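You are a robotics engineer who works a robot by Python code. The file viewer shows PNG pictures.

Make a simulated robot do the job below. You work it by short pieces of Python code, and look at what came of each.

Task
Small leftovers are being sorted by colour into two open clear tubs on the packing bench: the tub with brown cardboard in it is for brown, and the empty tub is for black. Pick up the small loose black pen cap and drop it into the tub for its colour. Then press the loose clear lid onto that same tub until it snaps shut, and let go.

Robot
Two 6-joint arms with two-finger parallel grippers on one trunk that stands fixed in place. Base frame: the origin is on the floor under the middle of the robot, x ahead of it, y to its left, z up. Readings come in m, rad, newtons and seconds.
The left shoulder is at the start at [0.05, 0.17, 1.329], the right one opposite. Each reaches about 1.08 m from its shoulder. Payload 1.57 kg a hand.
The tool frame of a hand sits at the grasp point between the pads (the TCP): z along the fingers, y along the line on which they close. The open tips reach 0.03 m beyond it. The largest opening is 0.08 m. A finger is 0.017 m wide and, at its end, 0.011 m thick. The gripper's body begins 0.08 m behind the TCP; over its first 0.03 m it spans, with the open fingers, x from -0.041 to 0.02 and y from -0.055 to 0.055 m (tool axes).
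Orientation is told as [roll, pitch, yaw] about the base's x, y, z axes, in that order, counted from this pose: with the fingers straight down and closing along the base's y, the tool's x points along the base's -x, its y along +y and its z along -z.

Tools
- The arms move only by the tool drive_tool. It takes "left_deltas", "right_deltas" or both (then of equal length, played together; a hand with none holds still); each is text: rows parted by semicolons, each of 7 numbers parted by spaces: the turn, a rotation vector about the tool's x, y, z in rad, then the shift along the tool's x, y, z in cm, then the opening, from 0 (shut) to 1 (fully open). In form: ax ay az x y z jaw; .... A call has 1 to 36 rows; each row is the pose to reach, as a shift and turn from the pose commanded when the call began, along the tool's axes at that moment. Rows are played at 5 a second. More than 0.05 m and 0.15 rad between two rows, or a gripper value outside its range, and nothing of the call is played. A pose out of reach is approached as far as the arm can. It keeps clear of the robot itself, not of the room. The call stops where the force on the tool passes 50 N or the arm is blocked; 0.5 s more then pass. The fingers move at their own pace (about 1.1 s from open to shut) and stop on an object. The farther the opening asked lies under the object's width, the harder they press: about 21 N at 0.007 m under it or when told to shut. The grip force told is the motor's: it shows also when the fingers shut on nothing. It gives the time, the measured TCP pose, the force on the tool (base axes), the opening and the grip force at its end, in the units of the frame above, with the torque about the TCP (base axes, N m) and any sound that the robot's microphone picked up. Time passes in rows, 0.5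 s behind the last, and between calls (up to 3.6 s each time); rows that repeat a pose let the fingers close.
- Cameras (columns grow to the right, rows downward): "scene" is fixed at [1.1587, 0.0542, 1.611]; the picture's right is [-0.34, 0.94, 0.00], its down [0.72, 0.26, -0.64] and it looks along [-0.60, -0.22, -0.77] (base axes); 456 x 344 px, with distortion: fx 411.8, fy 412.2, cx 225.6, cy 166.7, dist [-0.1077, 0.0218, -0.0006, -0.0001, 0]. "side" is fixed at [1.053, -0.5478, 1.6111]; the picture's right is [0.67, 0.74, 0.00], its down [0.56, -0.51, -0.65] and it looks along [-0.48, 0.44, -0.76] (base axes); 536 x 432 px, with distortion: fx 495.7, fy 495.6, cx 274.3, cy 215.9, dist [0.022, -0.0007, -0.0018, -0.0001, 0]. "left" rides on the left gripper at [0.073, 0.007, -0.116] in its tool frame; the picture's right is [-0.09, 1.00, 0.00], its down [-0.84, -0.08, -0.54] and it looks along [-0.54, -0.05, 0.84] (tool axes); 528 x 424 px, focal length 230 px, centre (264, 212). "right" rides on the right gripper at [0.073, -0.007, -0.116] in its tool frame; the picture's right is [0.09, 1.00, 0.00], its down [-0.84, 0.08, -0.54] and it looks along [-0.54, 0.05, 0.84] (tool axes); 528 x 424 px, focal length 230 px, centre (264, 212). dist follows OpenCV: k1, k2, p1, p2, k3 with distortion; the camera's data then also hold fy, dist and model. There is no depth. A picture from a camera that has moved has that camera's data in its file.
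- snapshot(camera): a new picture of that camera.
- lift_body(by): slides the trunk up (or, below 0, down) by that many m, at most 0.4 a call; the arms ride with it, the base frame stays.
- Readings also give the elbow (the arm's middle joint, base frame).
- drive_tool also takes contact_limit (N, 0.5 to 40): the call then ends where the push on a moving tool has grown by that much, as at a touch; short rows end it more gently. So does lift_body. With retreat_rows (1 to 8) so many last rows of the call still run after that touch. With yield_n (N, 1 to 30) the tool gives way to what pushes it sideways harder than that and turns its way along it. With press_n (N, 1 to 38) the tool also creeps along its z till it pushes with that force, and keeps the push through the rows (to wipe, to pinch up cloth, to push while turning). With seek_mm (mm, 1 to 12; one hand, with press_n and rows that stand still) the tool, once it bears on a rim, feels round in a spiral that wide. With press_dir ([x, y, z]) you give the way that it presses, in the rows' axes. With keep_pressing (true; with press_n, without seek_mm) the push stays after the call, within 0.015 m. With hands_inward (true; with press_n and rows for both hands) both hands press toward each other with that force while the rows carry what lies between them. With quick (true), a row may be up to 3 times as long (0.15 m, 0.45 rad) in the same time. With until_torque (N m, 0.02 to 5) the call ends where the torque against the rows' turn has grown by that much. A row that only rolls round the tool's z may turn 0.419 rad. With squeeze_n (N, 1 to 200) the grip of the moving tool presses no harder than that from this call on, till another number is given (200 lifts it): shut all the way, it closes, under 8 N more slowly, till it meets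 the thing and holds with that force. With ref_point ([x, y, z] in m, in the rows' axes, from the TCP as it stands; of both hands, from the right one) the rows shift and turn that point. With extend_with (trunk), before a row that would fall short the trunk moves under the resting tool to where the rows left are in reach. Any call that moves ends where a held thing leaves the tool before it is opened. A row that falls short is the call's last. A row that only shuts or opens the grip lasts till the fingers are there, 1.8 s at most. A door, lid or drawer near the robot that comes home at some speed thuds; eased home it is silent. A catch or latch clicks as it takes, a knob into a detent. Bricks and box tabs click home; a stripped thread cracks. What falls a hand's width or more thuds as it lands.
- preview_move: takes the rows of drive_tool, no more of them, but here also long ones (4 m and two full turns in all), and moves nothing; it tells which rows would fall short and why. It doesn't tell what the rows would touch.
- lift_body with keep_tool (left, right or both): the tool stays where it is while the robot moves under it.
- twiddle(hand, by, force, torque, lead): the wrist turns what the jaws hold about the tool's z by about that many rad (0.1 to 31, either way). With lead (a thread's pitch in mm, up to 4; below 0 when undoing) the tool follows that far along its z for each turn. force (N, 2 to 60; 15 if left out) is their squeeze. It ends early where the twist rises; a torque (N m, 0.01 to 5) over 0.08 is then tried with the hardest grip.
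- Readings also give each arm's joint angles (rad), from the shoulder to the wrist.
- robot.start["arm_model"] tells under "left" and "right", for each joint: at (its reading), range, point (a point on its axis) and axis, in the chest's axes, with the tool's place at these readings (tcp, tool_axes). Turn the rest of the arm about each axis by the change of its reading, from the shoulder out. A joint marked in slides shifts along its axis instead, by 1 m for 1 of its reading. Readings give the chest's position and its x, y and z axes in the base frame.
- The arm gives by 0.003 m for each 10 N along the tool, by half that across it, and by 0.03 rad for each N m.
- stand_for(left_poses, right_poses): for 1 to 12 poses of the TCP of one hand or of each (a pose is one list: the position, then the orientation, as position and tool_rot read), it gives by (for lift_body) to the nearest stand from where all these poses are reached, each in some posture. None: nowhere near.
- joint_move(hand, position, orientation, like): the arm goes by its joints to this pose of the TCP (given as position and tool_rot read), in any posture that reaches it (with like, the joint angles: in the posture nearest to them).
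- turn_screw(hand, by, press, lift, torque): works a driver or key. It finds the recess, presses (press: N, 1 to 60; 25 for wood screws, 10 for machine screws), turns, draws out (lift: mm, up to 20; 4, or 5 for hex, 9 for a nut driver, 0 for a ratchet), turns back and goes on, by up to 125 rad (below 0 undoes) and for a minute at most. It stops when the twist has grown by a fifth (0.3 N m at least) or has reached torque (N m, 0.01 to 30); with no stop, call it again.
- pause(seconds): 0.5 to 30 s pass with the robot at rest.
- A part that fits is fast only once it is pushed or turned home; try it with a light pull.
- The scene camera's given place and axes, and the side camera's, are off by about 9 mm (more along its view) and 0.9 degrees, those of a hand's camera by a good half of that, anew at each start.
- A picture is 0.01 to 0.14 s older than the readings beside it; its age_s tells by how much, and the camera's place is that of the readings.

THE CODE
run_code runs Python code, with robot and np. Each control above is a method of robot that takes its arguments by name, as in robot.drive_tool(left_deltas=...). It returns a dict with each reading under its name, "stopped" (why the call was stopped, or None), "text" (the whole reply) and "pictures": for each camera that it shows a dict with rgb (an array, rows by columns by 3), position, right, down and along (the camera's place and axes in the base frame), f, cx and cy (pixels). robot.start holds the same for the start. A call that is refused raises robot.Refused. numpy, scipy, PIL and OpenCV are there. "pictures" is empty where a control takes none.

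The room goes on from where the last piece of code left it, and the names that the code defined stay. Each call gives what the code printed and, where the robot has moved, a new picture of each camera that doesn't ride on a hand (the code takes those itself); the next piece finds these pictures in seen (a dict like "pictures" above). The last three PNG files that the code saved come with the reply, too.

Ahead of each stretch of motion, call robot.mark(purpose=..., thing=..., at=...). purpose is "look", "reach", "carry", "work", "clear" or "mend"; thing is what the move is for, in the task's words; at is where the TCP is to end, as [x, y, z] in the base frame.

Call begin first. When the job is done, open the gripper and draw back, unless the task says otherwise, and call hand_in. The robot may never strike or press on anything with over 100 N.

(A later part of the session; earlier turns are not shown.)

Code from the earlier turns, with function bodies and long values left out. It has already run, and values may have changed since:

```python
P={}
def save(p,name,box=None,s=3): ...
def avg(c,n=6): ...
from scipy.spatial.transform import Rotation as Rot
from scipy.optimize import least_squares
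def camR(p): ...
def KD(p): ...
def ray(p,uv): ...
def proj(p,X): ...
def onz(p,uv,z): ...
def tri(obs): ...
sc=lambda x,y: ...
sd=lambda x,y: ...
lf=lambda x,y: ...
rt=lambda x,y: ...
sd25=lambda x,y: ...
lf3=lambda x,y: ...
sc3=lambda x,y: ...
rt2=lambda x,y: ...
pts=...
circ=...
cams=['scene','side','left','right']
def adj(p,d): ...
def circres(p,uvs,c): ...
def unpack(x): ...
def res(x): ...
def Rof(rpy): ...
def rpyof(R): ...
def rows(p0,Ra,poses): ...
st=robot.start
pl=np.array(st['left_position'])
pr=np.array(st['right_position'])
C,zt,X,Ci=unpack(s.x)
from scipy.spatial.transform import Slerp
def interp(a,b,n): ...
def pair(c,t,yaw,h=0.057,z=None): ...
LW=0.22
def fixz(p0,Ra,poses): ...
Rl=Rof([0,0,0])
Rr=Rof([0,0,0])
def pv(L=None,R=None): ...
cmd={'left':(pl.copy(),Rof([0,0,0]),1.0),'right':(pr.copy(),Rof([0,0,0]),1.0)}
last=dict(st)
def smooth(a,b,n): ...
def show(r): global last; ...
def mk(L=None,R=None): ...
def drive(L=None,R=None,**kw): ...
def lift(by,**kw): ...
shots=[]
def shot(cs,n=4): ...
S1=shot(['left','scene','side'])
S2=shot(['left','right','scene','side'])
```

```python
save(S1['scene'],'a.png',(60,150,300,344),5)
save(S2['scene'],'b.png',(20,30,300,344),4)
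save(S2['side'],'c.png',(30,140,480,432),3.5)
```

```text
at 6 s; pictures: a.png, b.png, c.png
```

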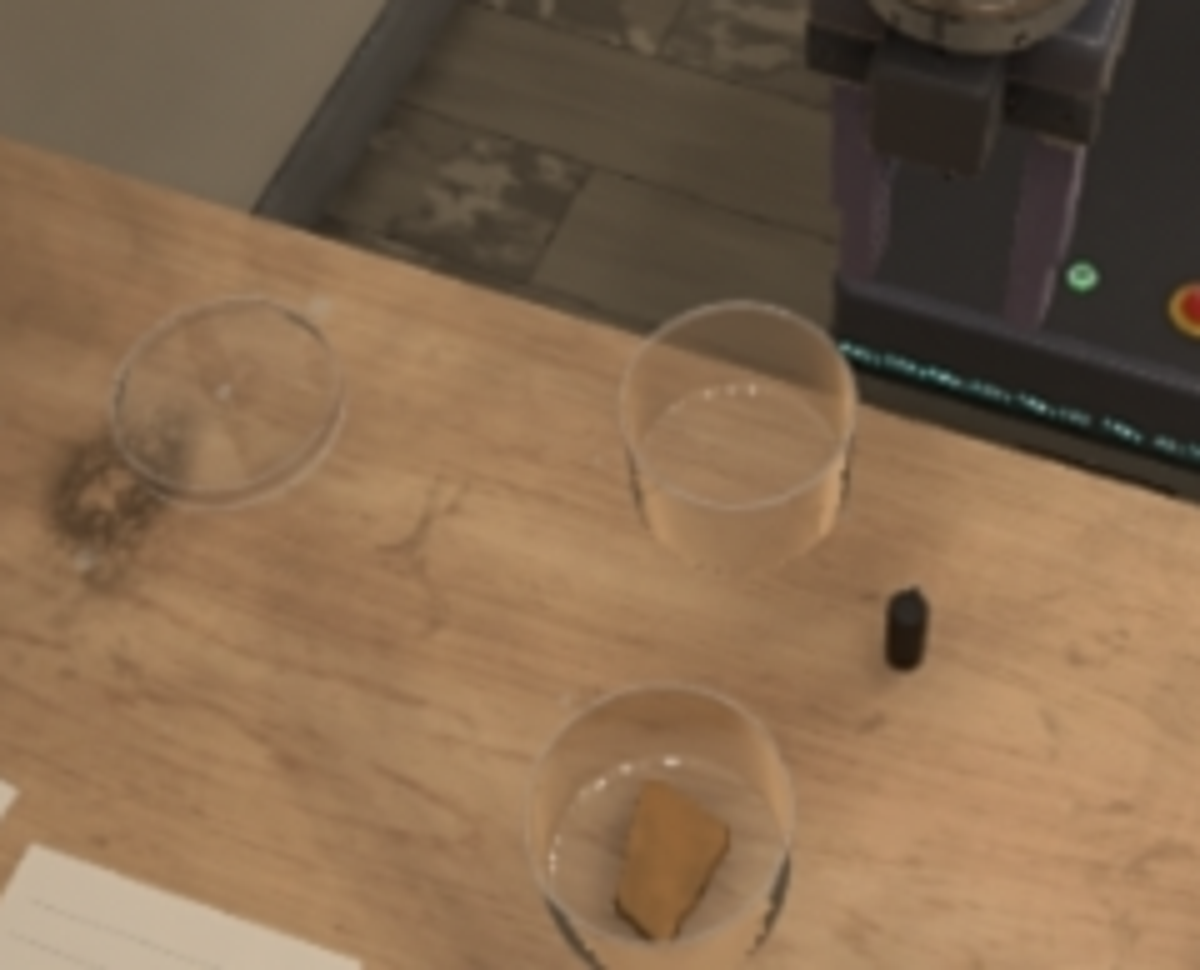

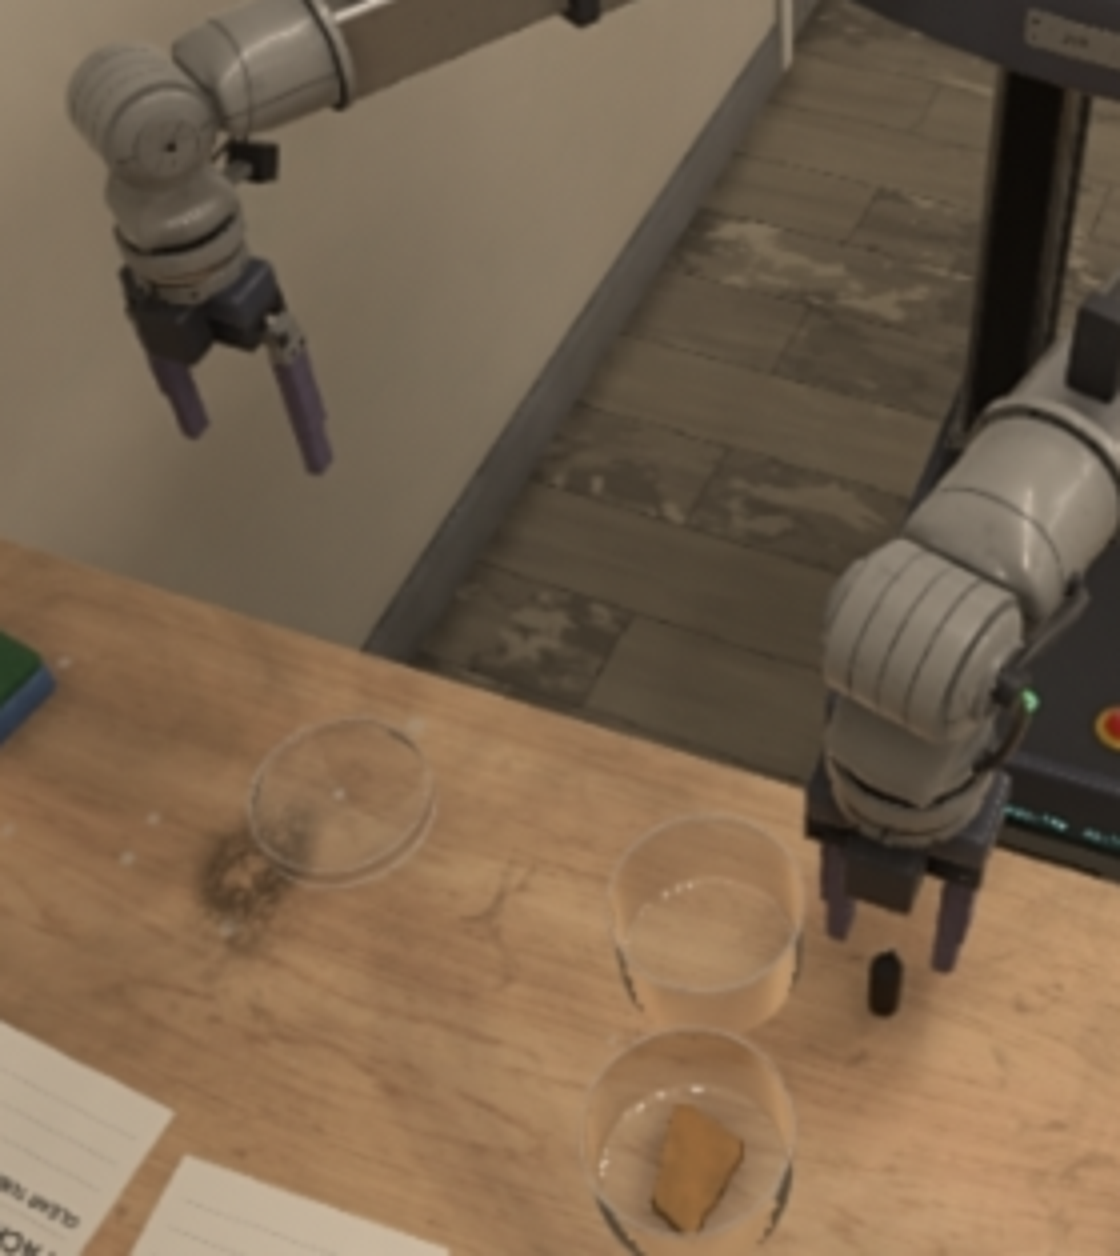

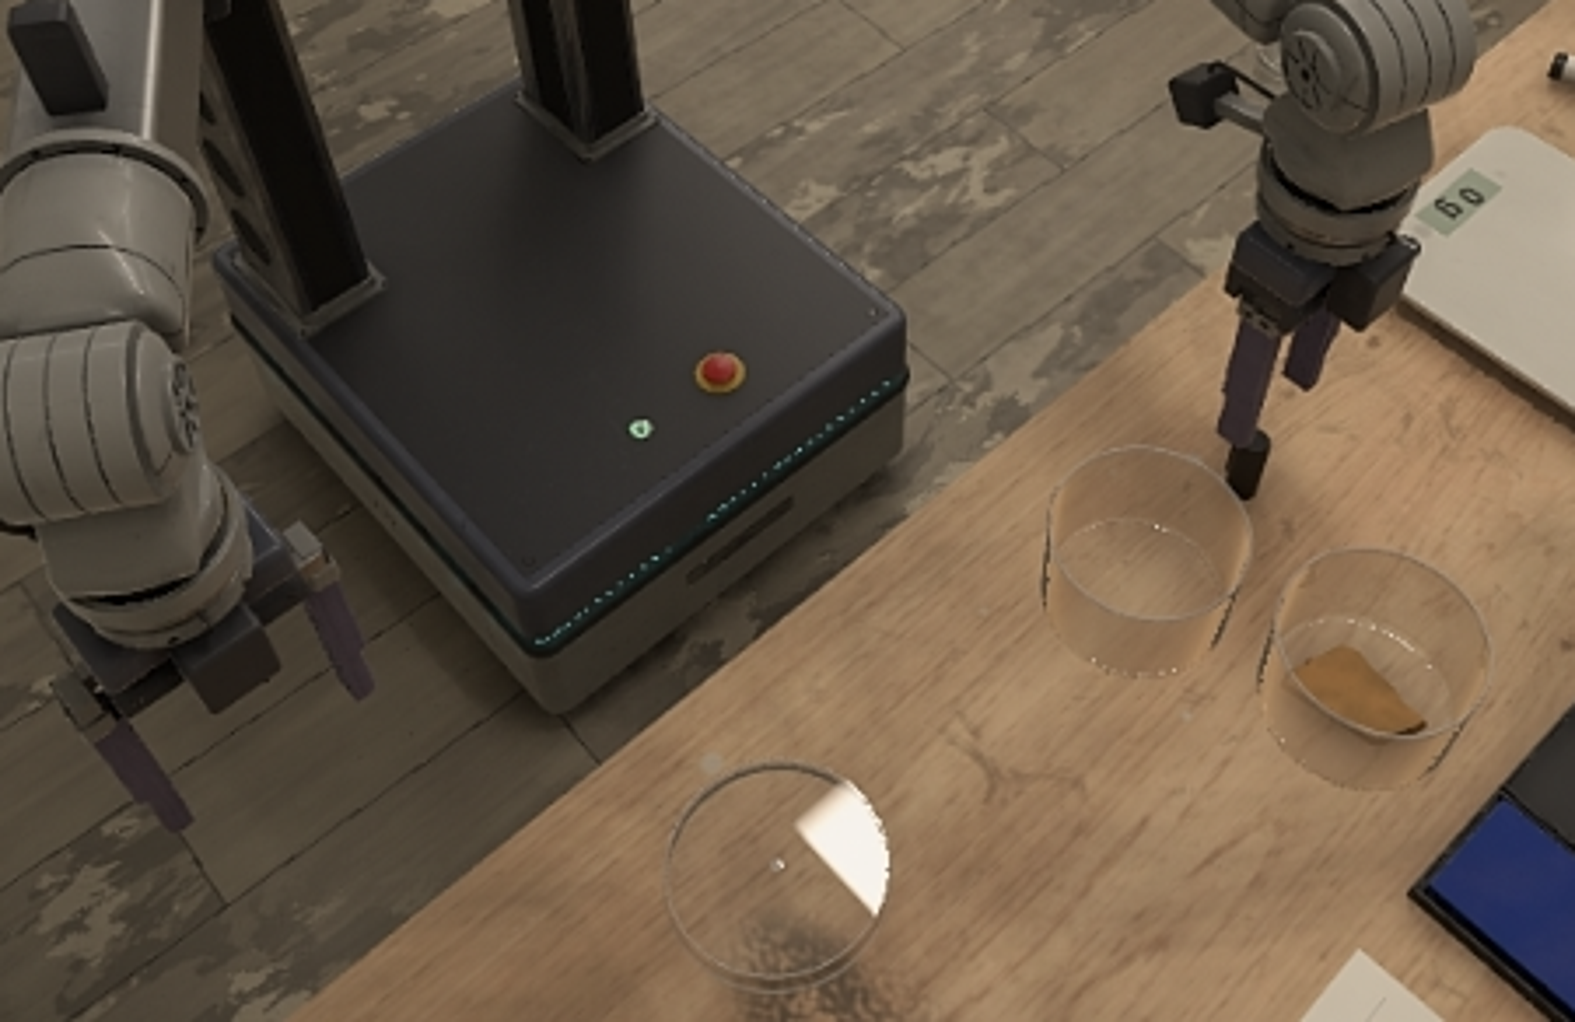

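```python
save(S1['left'],'a.png',(20,30,300,240),5)
save(S2['left'],'b.png',(60,80,340,290),5)
save(S2['side'],'c.png',(310,215,470,375),8)
```

```text
at 6 s; pictures: a.png, b.png, c.png
```

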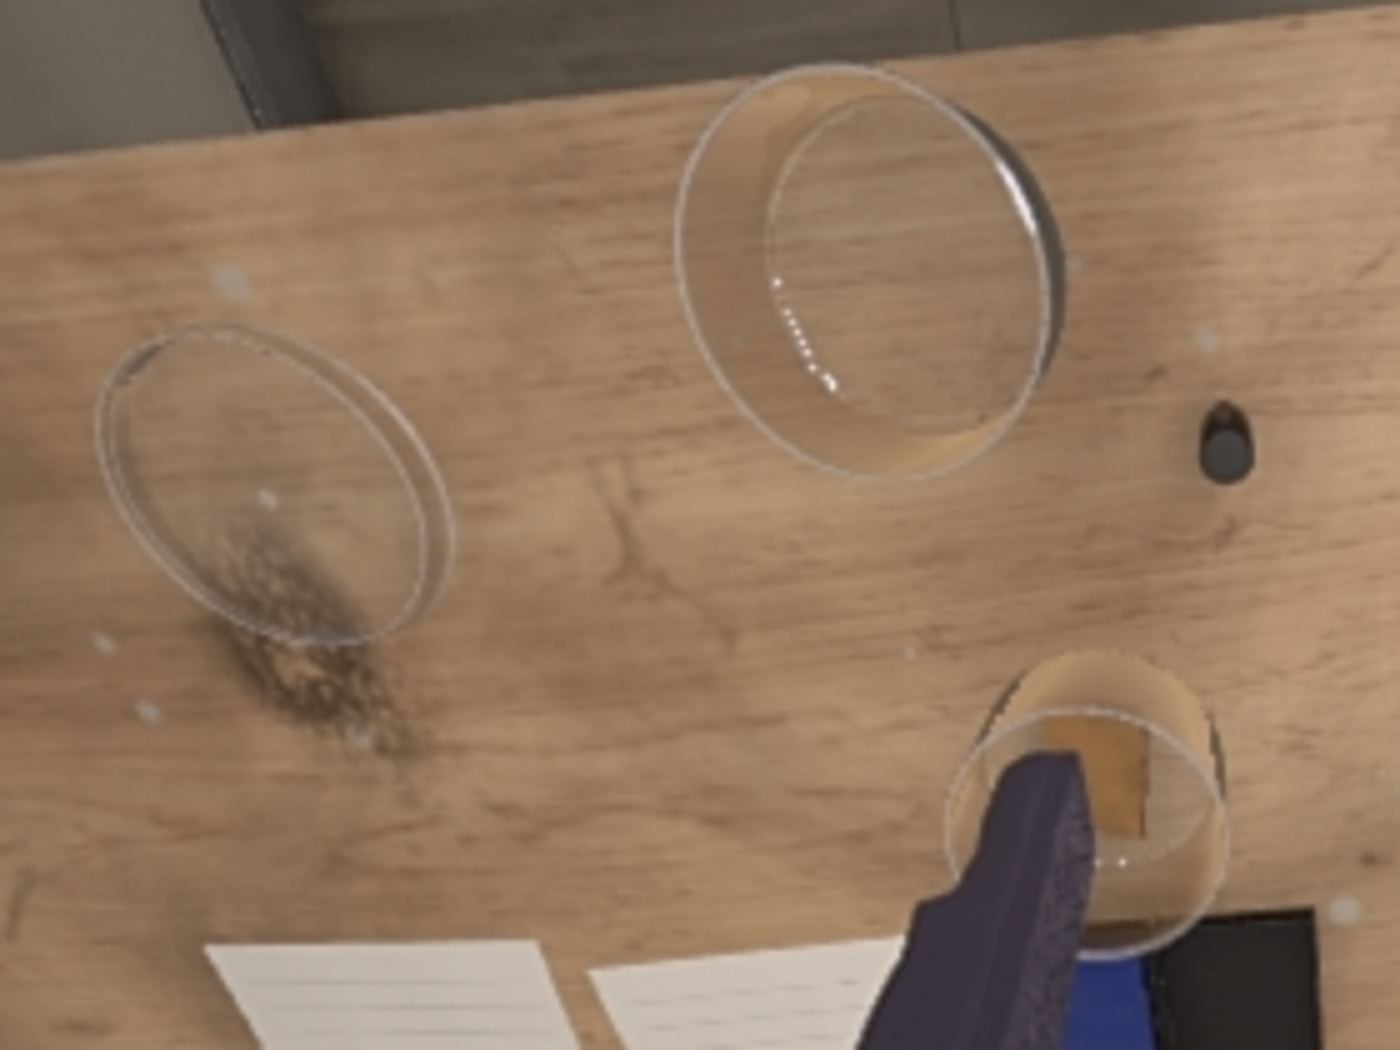

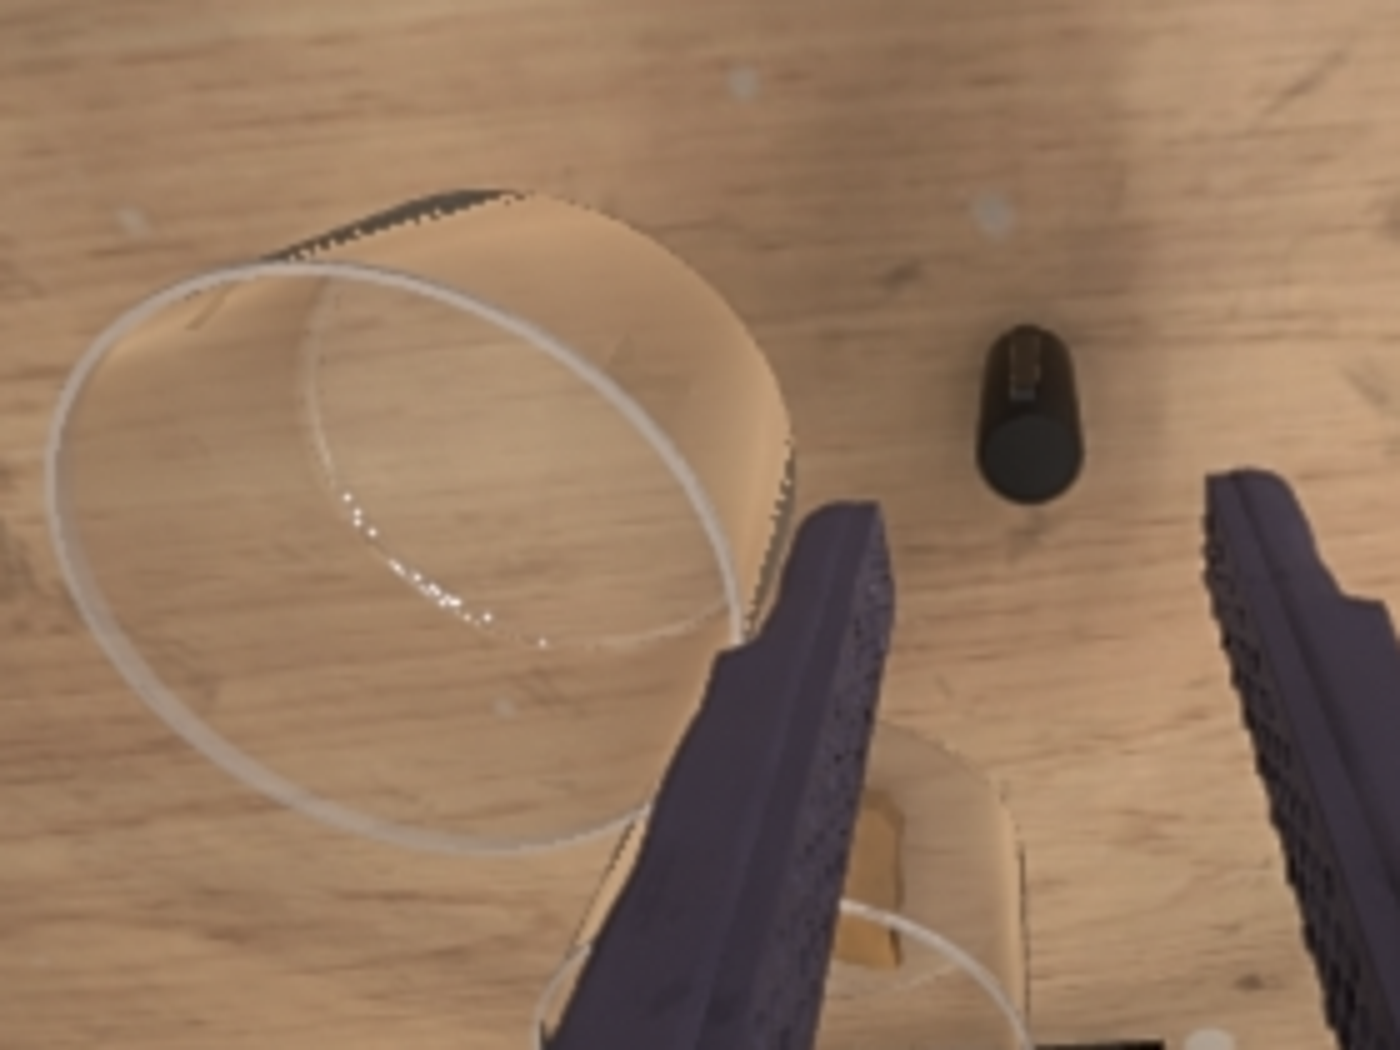

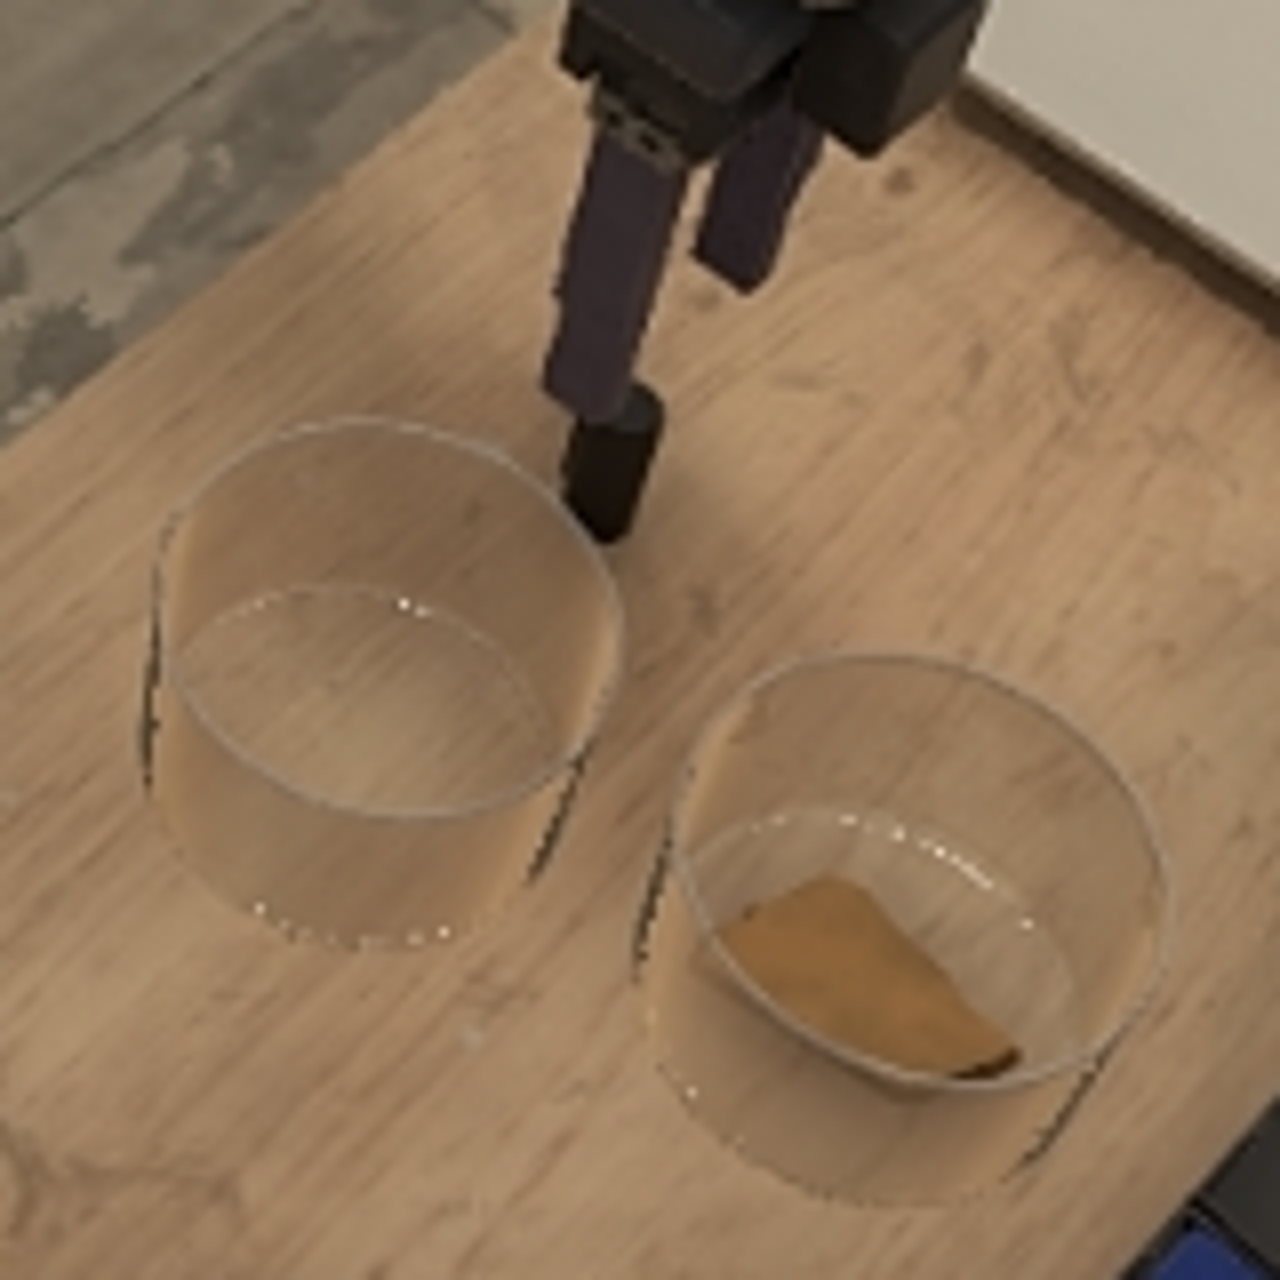

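```python
V={'scene':('scene',P['scene']),'side':('side',P['side']),'left':('left',P['left']),'right':('right',P['right']),'l1':('left',S1['left']),'l2':('left',S2['left'])}
l1=lambda x,y:np.array([20+x/5,30+y/5]); l2=lambda x,y:np.array([60+x/5,80+y/5]); f25=lambda x,y:np.array([x/2.5,y/2.5])
sd8=lambda x,y:np.array([310+x/8,215+y/8]); sc4=lambda x,y:np.array([20+x/4,30+y/4]); sd35=lambda x,y:np.array([30+x/3.5,140+y/3.5])
pts['captop'][1].update(l1=l1(1226,456),l2=l2(1030,459))
pts['lidc'][1].update(l1=l1(267,498))
pts['spot'][1].update(l1=l1(229,282))
pts['spot2'][1].update(l1=l1(910,653),l2=l2(504,708))
pts['spot3'][1].update(l1=l1(1206,338),l2=l2(992,213))
pts['spot4'][1].update(l1=l1(739,342),l2=l2(132,219))
pts['spot5'][1].update(l1=l1(360,735))
pts['knot'][1].update(l1=f25(865,252),l2=f25(1035,321))
pts['btn'][1].update(l1=f25(975,203),l2=f25(1282,236))
pts['spot6'][1].update(l1=f25(1222,250))
pts['spot7'][1].update(l1=f25(1105,46))
pts['paper2'][1].update(l1=l1(588,970),l2=f25(184,758))
pts['paper3'][1].update(l1=l1(537,941),l2=f25(141,740))
pts['spot8']=(1,dict(l1=l1(1344,911),l2=f25(755,722),side=sd25(1215,843),right=rt(945,865)))
pts['spot9']=(1,dict(l1=l1(104,642),scene=sc4(153,818),right=rt2(545,436)))
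pts['spot10']=(1,dict(l1=l1(148,712),scene=sc4(127,858),right=rt2(543,455)))
pts['paper4']=(1,dict(l1=l1(204,945),scene=sc(38,743),right=rt2(503,518)))
circ['tubrim']['l1']=[l1(*q) for q in [(830,66),(735,105),(679,240),(730,390),(890,481),(1000,432),(1047,300),(990,150)]]
circ['lidtop']['l1']=[l1(*q) for q in [(200,332),(125,360),(99,430),(145,545),(240,622),(340,644),(405,612),(424,545),(390,450),(300,365)]]
circ['tubnew']=dict(l2=[l2(*q) for q in [(300,268),(150,310),(65,410),(53,500),(110,650),(270,785),(490,852),(620,826),(735,610),(680,470),(520,329)]],
  side=[sd8(*q) for q in [(360,420),(220,470),(160,610),(240,755),(420,817),(560,765),(622,640),(550,490)]],
  scene=[sc4(*q) for q in [(712,815),(640,843),(611,905),(640,968),(705,992),(775,966),(803,905),(780,842)]])
# robot-fixed points: (view, hand-pose dict, tool xyz, uv, sigma)
def pose(state,h): return np.array(state[h+'_position']),Rof(state[h+'_tool_rot'])
tips=[('l2',pose(S2['state'],'left'),[0.0085,-0.0215,0.03],l2(877,502),1.0),('l2',pose(S2['state'],'left'),[0.0085,0.0215,0.03],l2(1206,475),1.0),
('left',pose(st,'left'),[0.0085,-0.04,0.03],lf3(626,548),1.0),('left',pose(st,'left'),[0.0085,0.04,0.03],lf3(987,518),1.0),
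('right',pose(st,'right'),[0.0085,0.04,0.03],rt(210,97),1.0),('right',pose(st,'right'),[0.0085,-0.04,0.03],f25(513,416),1.0),
('side',pose(S2['state'],'left'),[0.0085,0.0215,0.03],sd8(694,256),1.0),('side',pose(S2['state'],'left'),[-0.0085,0.0215,0.03],sd8(745,296),1.0),
('scene',pose(S2['state'],'left'),[-0.0085,0.0215,0.03],sc4(932,968),1.0),('scene',pose(S2['state'],'left'),[-0.0085,-0.0215,0.03],sc4(846,941),1.0),
('side',pose(S2['state'],'right'),[-0.0085,0.04,0.03],sd35(360,701),1.0),('side',pose(S2['state'],'right'),[-0.0085,-0.04,0.03],sd35(194,822),1.0),
('scene',pose(S2['state'],'right'),[-0.0085,-0.04,0.03],sc4(197,439),1.0),('scene',pose(S2['state'],'right'),[-0.0085,0.04,0.03],sc4(308,471),1.0)]
def adjc(p,d):
    q=dict(p); M=camR(p); q['position']=p['position']+M.T@d[:3]; M2=Rot.from_rotvec(d[3:]).as_matrix()@M
    q['right'],q['down'],q['along']=M2; return q
def circres(p,uvs,c):
    uvs=np.array(uvs); W=onz(p,uvs,c[2]); th=np.arctan2(W[:,1]-c[1],W[:,0]-c[0])
    f=lambda th:proj(p,np.c_[c[0]+c[3]*np.cos(th),c[1]+c[3]*np.sin(th),np.full_like(th,c[2])])
    U=f(th);T=f(th+1e-3)-U;T/=np.linalg.norm(T,axis=1,keepdims=True);e=uvs-U
    return T[:,0]*e[:,1]-T[:,1]*e[:,0]
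Ci['tubnew']=np.array([0.805,-0.12,0.858,0.05])
def BA(loss='soft_l1'):
    global CV,ZT,XP,Ci,EX
    names=list(pts);cn=list(circ);hv=[v for v in V if V[v][0] in('left','right')]
    x0=np.r_[np.zeros(24+6*len(hv)),0.792,np.concatenate([tri([(V[c][1],uv) for c,uv in pts[n][1].items()])[0] for n in names]),np.concatenate([Ci[n] for n in cn])]
    o=24+6*len(hv)
    def un(x):
        E={c:x[6*i:6*i+6] for i,c in enumerate(cams)}
        Cv={v:adjc(V[v][1],E[V[v][0]]+(x[24+6*hv.index(v):30+6*hv.index(v)] if v in hv else 0)) for v in V}
        return E,Cv,x[o],dict(zip(names,x[o+1:o+1+3*len(names)].reshape(-1,3))),dict(zip(cn,x[o+1+3*len(names):].reshape(-1,4)))
    def rs(x,lab=None):
        E,Cv,zt,X,Cc=un(x);r=[]
        def add(l,v):
            v=np.atleast_1d(v); r.extend(v)
            if lab is not None and np.abs(v).max()>2: lab.append((l,np.round(v,1)))
        for i,c in enumerate(cams):
            k=1 if i<2 else .55
            add(c,E[c]/(np.array([.0045,.0045,.008,.009,.009,.009])*k))
        for i,v in enumerate(hv): add(v,x[24+6*i:30+6*i]/np.array([.0006]*3+[.001]*3))
        for v in V:
            ns=[n for n in names if v in pts[n][1]]
            if ns:
                U=proj(Cv[v],np.array([X[n] for n in ns]))
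                for n,u in zip(ns,U): add((n,v),(u-pts[n][1][v])/.4)
        for n in names:
            if pts[n][0]: add(n,(X[n][2]-zt)/.0003)
        for n in cn:
            for c,uvs in circ[n].items(): add((n,c),circres(Cv[c],uvs,Cc[n])/.5)
        for v,(p,R),t,uv,sg in tips:
            cam=adjc(V[v][1],E[V[v][0]]); add(('tip',v,t),(proj(cam,p+R@np.array(t))[0]-uv)/sg)
        return np.array(r)
    s=least_squares(rs,x0,loss=loss,x_scale=0.01,max_nfev=40)
    lab=[];rs(s.x,lab);EX,CV,ZT,XP,Cc=un(s.x);Ci.update(Cc)
    cov=np.linalg.inv(s.jac.T@s.jac)
    print('cost',s.cost,len(s.fun),'table',ZT,np.sqrt(cov[o,o]));print(lab);print(EX);print(XP['captop'],XP['lidc']);print(Cc)
BA()
```

```text
cost 378.3409077406317 373 table 0.7973232937928088 0.001226090924116571
[('scene', array([-0.5, -0.7, -0.9,  0.5, -2.1, -0.9])), ('right', array([ 0.7,  1.7, -2.1,  0.8, -0.5,  0.6])), (('paper4', 'scene'), array([-139.4,  -96.7])), (('spot8', 'right'), array([-16.5, -63.9])), (('paper4', 'l1'), array([ 2.5, -0.3])), (('lidtop', 'side'), array([-2. ,  2.2, -0.3, -0.5, -1.1,  1.1,  0.6, -0.3])), (('lidtop', 'scene'), array([ 0.3,  0.5, -0.1,  0.5,  0.7,  1.3,  2.1,  0.8])), (('tubnew', 'l2'), array([ 0.5, -0.8, -0.2,  0.2,  0.3, -2.3,  0.1,  0.3, -0.9, -0.1, -0.2]))]
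{'scene': array([-0.0023, -0.0031, -0.007 ,  0.0047, -0.0188, -0.0084]), 'side': array([-0.0007, -0.0003,  0.0092, -0.0042, -0.0012, -0.0085]), 'left': array([-0.0032, -0.0002,  0.0038, -0.0083,  0.0006,  0.0019]), 'right': array([ 0.0018,  0.0043, -0.0093,  0.0038, -0.0023,  0.0031])}
[ 0.8007 -0.0299  0.8411] [ 0.7906 -0.3601  0.8105]
{'tubrim': array([ 0.7451, -0.1245,  0.8629,  0.0497]), 'tub2rim': array([ 0.921 , -0.0897,  0.8627,  0.0495]), 'lidtop': array([ 0.7907, -0.3595,  0.8112,  0.0515]), 'tubnew': array([ 0.8069, -0.1249,  0.8634,  0.0495])}
at 6 s; pictures: none, as the robot has not moved
```

```python
del pts['paper4'][1]['scene']; del pts['spot8'][1]['right']
BA()
print(cmd['left'][0],last['left_position'])
```

```text
cost 61.20301158943049 369 table 0.7985483843706674 0.001185524364633973
[('scene', array([-1. , -0.5, -0.9,  0.3, -2.3, -0.8])), ('right', array([ 0.6,  1.6, -2.2,  1.1, -0.7,  0.5])), (('lidtop', 'side'), array([-2.1,  2.2, -0.4, -0.5, -1. ,  1.2,  0.6, -0.3])), (('lidtop', 'scene'), array([ 0.2,  0.3, -0.3,  0.5,  0.8,  1.4,  2.2,  0.8])), (('tubnew', 'l2'), array([ 0.5, -0.8, -0.2,  0.2,  0.3, -2.3,  0.1,  0.3, -0.9, -0.1, -0.2]))]
{'scene': array([-0.0044, -0.0024, -0.0073,  0.003 , -0.0208, -0.0072]), 'side': array([-0.0006, -0.0001,  0.009 , -0.0053, -0.0011, -0.0086]), 'left': array([-0.0034,  0.    ,  0.0029, -0.0081,  0.0006,  0.0018]), 'right': array([ 0.0015,  0.004 , -0.0096,  0.0055, -0.0037,  0.0023])}
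[ 0.8005 -0.03    0.8423] [ 0.7904 -0.3599  0.8116]
{'tubrim': array([ 0.745 , -0.1246,  0.8641,  0.0497]), 'tub2rim': array([ 0.9209, -0.0898,  0.8639,  0.0495]), 'lidtop': array([ 0.7905, -0.3594,  0.8123,  0.0515]), 'tubnew': array([ 0.8067, -0.125 ,  0.8644,  0.0495])}
[ 0.8015 -0.028   0.9043] [0.8008, -0.0273, 0.9041]
at 6 s; pictures: none, as the robot has not moved
```

```python
robot.mark(purpose='reach',thing='black pen cap',at=[0.8005,-0.030,0.840])
r=lift(-0.064)
if not r['stopped']:
    p,R,j=cmd['left']
    q=p+[0,-0.0025,0]
    drive(L=[(q,R,0.0)],squeeze_n=15)
S3=shot(['left','scene','side'])
save(S3['left'],'l.png',s=2.5)
```

```text
time_s: 7.2
left_position: [0.7991, -0.0272, 0.8385]
left_tool_rot: [0.001, 0.001, 0.002]
left_wrist_force: [-0.1, 0.4, -0.2]
left_ft_torque: [-0.02, 0.03, 0.02]
left_grip_width: 0.0429
left_grasp_force: 0.1
left_joint angles: [-0.257, 0.0, 0.18, 0.195, 0.0, -1.573, 0.257]
right_position: [0.6139, -0.5045, 0.8384]
right_tool_rot: [-0.002, 0.002, 0.001]
right_wrist_force: [0.1, 0.5, -0.5]
right_ft_torque: [-0.01, 0.0, -0.02]
right_grip_width: 0.0799
right_grasp_force: 0.1
right_joint angles: [0.536, 0.0, 0.129, 0.126, 0.0, -1.571, -0.536]
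chest position: [0.0018, -0.0009, 1.0597]
time_s: 8.4
left_position: [0.7989, -0.0306, 0.8386]
left_tool_rot: [0.005, 0.003, 0.0]
left_wrist_force: [0.6, 0.6, 0.9]
left_ft_torque: [0.0, 0.03, 0.03]
left_grip_width: 0.0219
left_grasp_force: 0.9
left_joint angles: [-0.26, 0.0, 0.18, 0.197, -0.002, -1.574, 0.262]
right_position: [0.614, -0.5045, 0.8382]
right_tool_rot: [-0.002, 0.002, 0.001]
right_wrist_force: [0.4, -0.2, -0.2]
right_ft_torque: [-0.01, -0.02, 0.01]
right_grip_width: 0.0799
right_grasp_force: 0.0
right_joint angles: [0.536, 0.0, 0.129, 0.126, 0.0, -1.571, -0.536]
left joints allow a turn about the tool's z of: [3.142, -2.618]
chest position: [0.0018, -0.001, 1.0596]
at 9 s; pictures: scene, side, l.png
```

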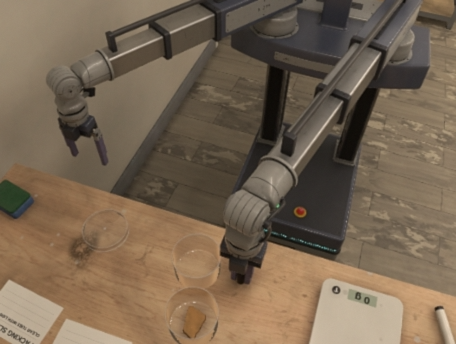

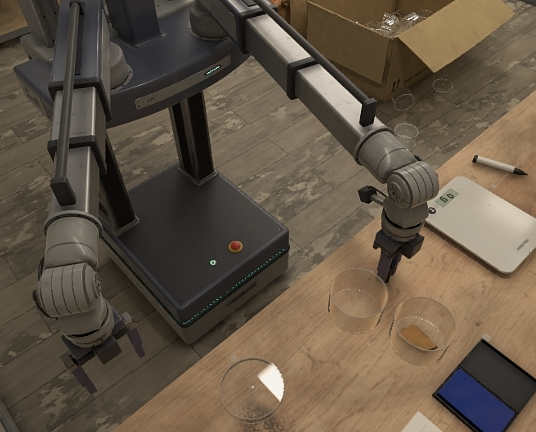

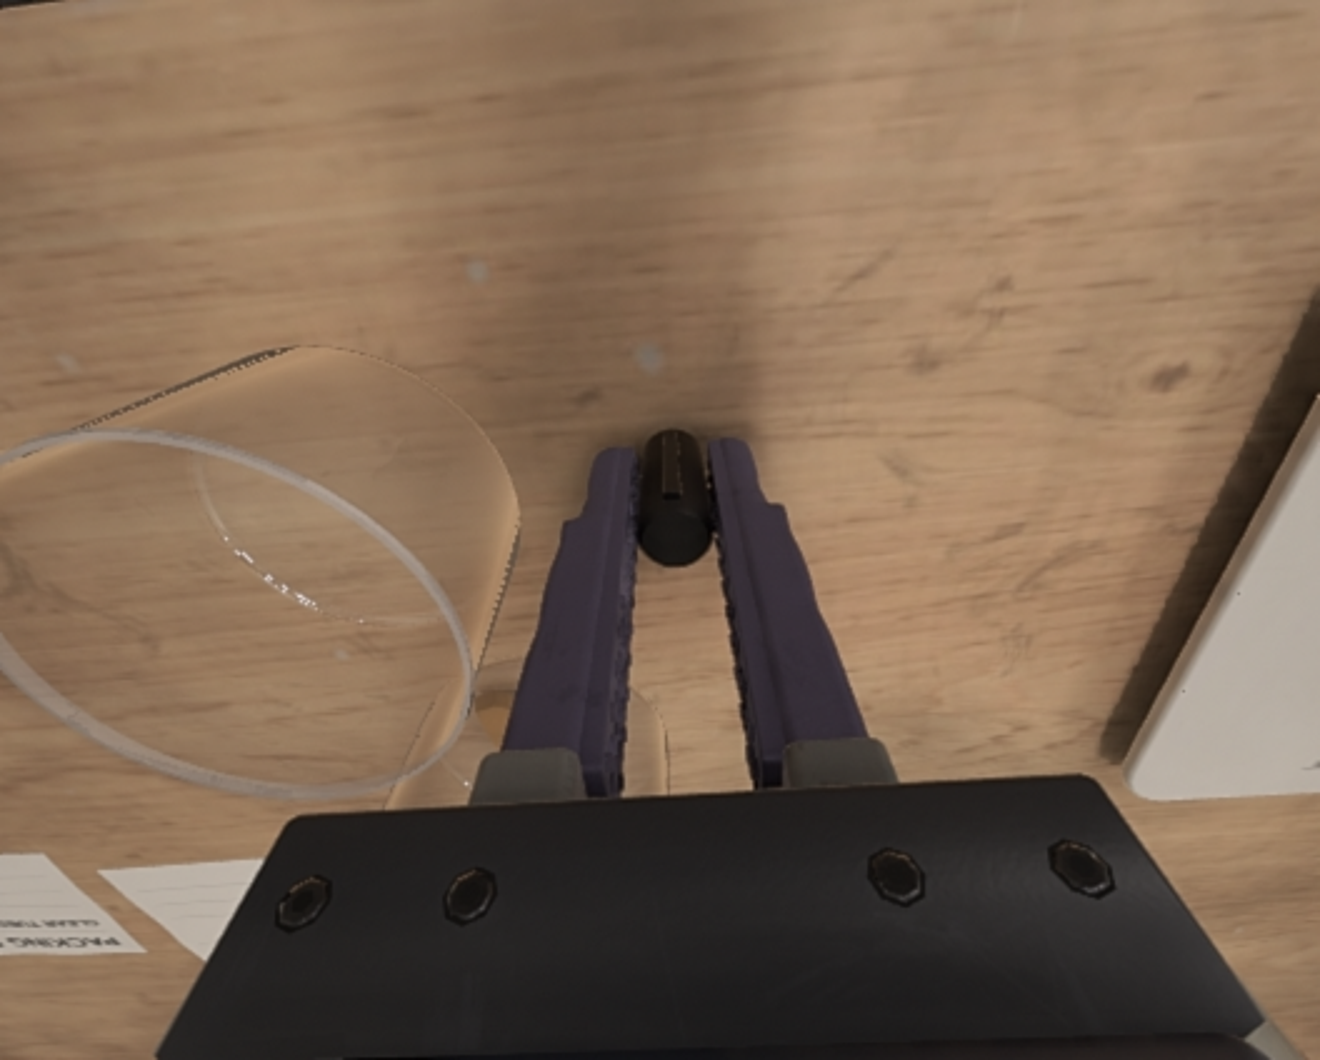

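```python
r=robot.snapshot(camera='left'); print(r['text'])
save(r['pictures']['left'],'l.png',(200,130,340,260),7)
```

```text
taken
at 9 s; pictures: l.png
```

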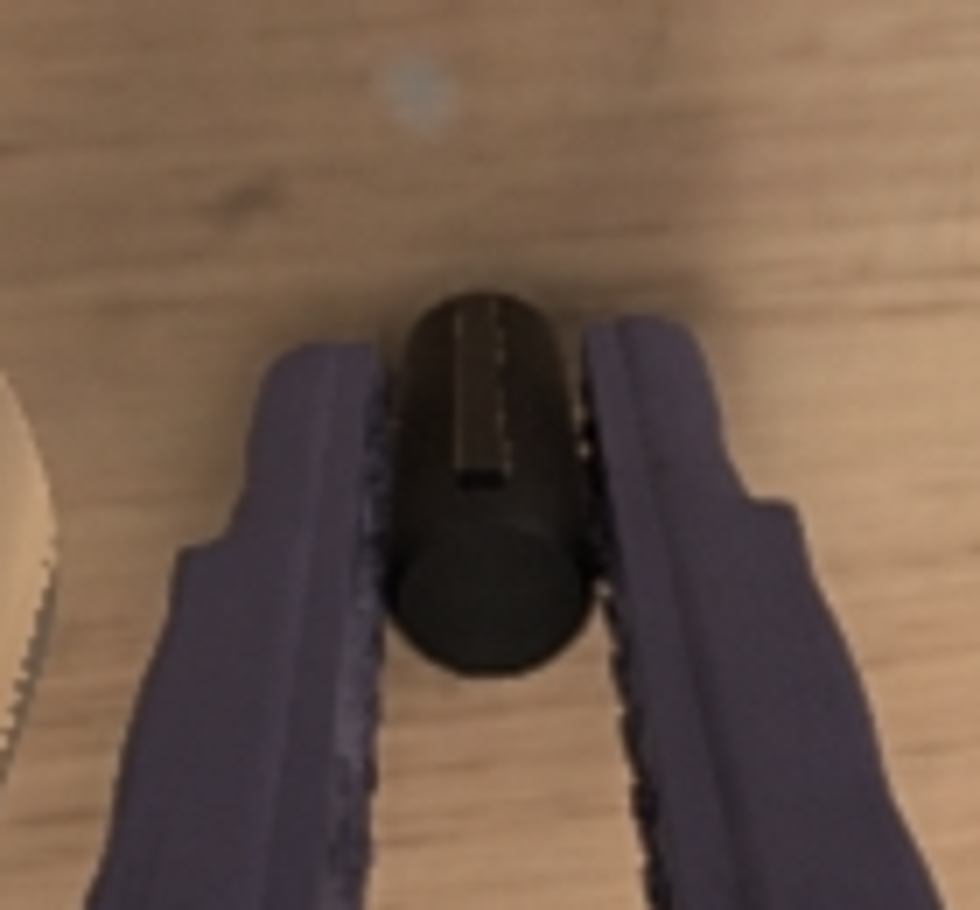

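```python
r=robot.pause(seconds=0.5); show(r)
r=robot.snapshot(camera='left')
save(r['pictures']['left'],'l.png',(200,130,340,260),7)
```

```text
time_s: 9.0
left_position: [0.7994, -0.0309, 0.8392]
left_tool_rot: [-0.004, 0.001, 0.0]
left_wrist_force: [0.0, -0.3, 0.9]
left_mean force: [-0.32, -0.21, 0.53]
left_ft_torque: [0.01, 0.03, -0.01]
left_grip_width: 0.0179
left_grasp_force: 13.4
left_joint angles: [-0.258, 0.0, 0.18, 0.195, 0.005, -1.571, 0.258]
right_position: [0.6139, -0.5045, 0.8383]
right_tool_rot: [-0.002, 0.002, 0.001]
right_wrist_force: [0.6, -1.2, 0.8]
right_mean force: [-0.28, -0.44, 0.16]
right_ft_torque: [-0.02, -0.02, 0.01]
right_grip_width: 0.0799
right_grasp_force: 0.0
right_joint angles: [0.536, 0.0, 0.129, 0.126, 0.0, -1.571, -0.536]
chest position: [0.0018, -0.001, 1.0596]
at 9 s; pictures: scene, side, l.png
```

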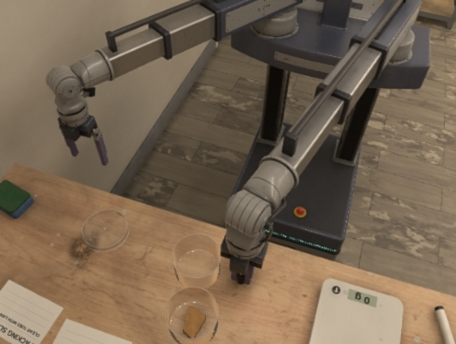

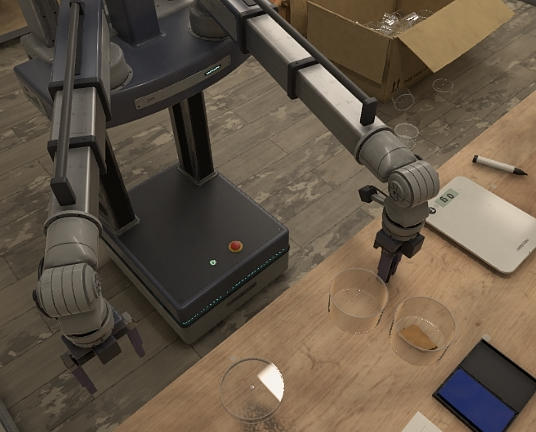

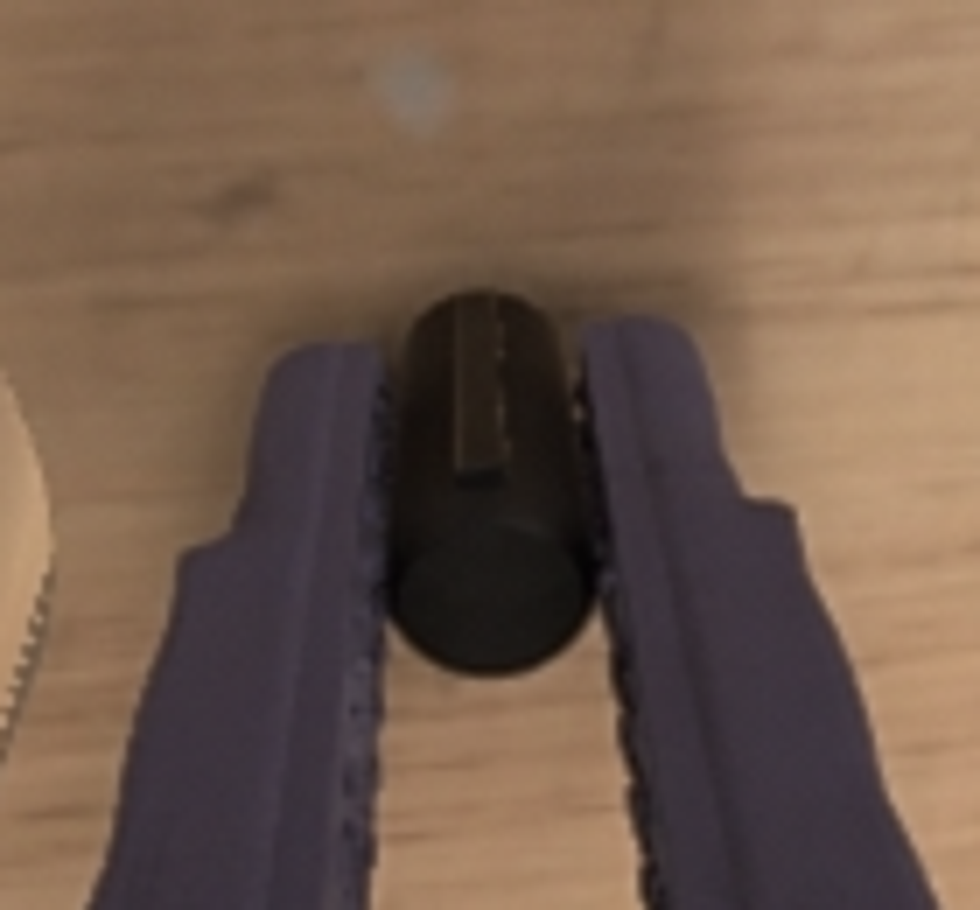

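```python
robot.mark(purpose='carry',thing='black pen cap',at=[0.8067,-0.125,0.848])
r=lift(0.09)
assert not r['stopped'] and r['left_grip_width']>0.012
drive(L=smooth(cmd['left'],([0.8077,-0.125,0],Rof([0,0,-0.55]),0.0),6))
S4=shot(['left','scene','side'])
save(S4['left'],'l.png',s=2.5)
```

```text
time_s: 10.6
left_position: [0.8011, -0.0301, 0.9282]
left_tool_rot: [-0.002, 0.001, 0.0]
left_wrist_force: [0.0, -0.3, 0.3]
left_ft_torque: [0.03, 0.03, 0.01]
left_grip_width: 0.0179
left_grasp_force: 13.2
left_joint angles: [-0.258, 0.0, 0.18, 0.195, 0.003, -1.571, 0.258]
right_position: [0.615, -0.5059, 0.9278]
right_tool_rot: [-0.002, 0.002, 0.001]
right_wrist_force: [-0.1, 0.8, 0.2]
right_ft_torque: [0.0, -0.03, 0.0]
right_grip_width: 0.0799
right_grasp_force: 0.1
right_joint angles: [0.536, 0.0, 0.129, 0.126, 0.0, -1.571, -0.536]
chest position: [0.0005, -0.0006, 1.1486]
time_s: 12.2
left_position: [0.8071, -0.1232, 0.9278]
left_tool_rot: [-0.001, 0.003, -0.547]
left_wrist_force: [0.3, 0.3, 0.1]
left_ft_torque: [0.0, -0.02, -0.02]
left_grip_width: 0.0179
left_grasp_force: 13.7
left_joint angles: [-0.37, 0.0, 0.197, 0.215, 0.002, -1.573, -0.176]
right_position: [0.615, -0.506, 0.9279]
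right_tool_rot: [-0.002, 0.002, 0.001]
right_wrist_force: [0.2, 0.3, 0.1]
right_ft_torque: [-0.02, 0.0, 0.01]
right_grip_width: 0.0799
right_grasp_force: 0.1
right_joint angles: [0.536, 0.0, 0.129, 0.126, 0.0, -1.571, -0.536]
left joints allow a turn about the tool's z of: [2.793, -3.142]
chest position: [0.0005, -0.0007, 1.1487]
at 12 s; pictures: scene, side, l.png
```

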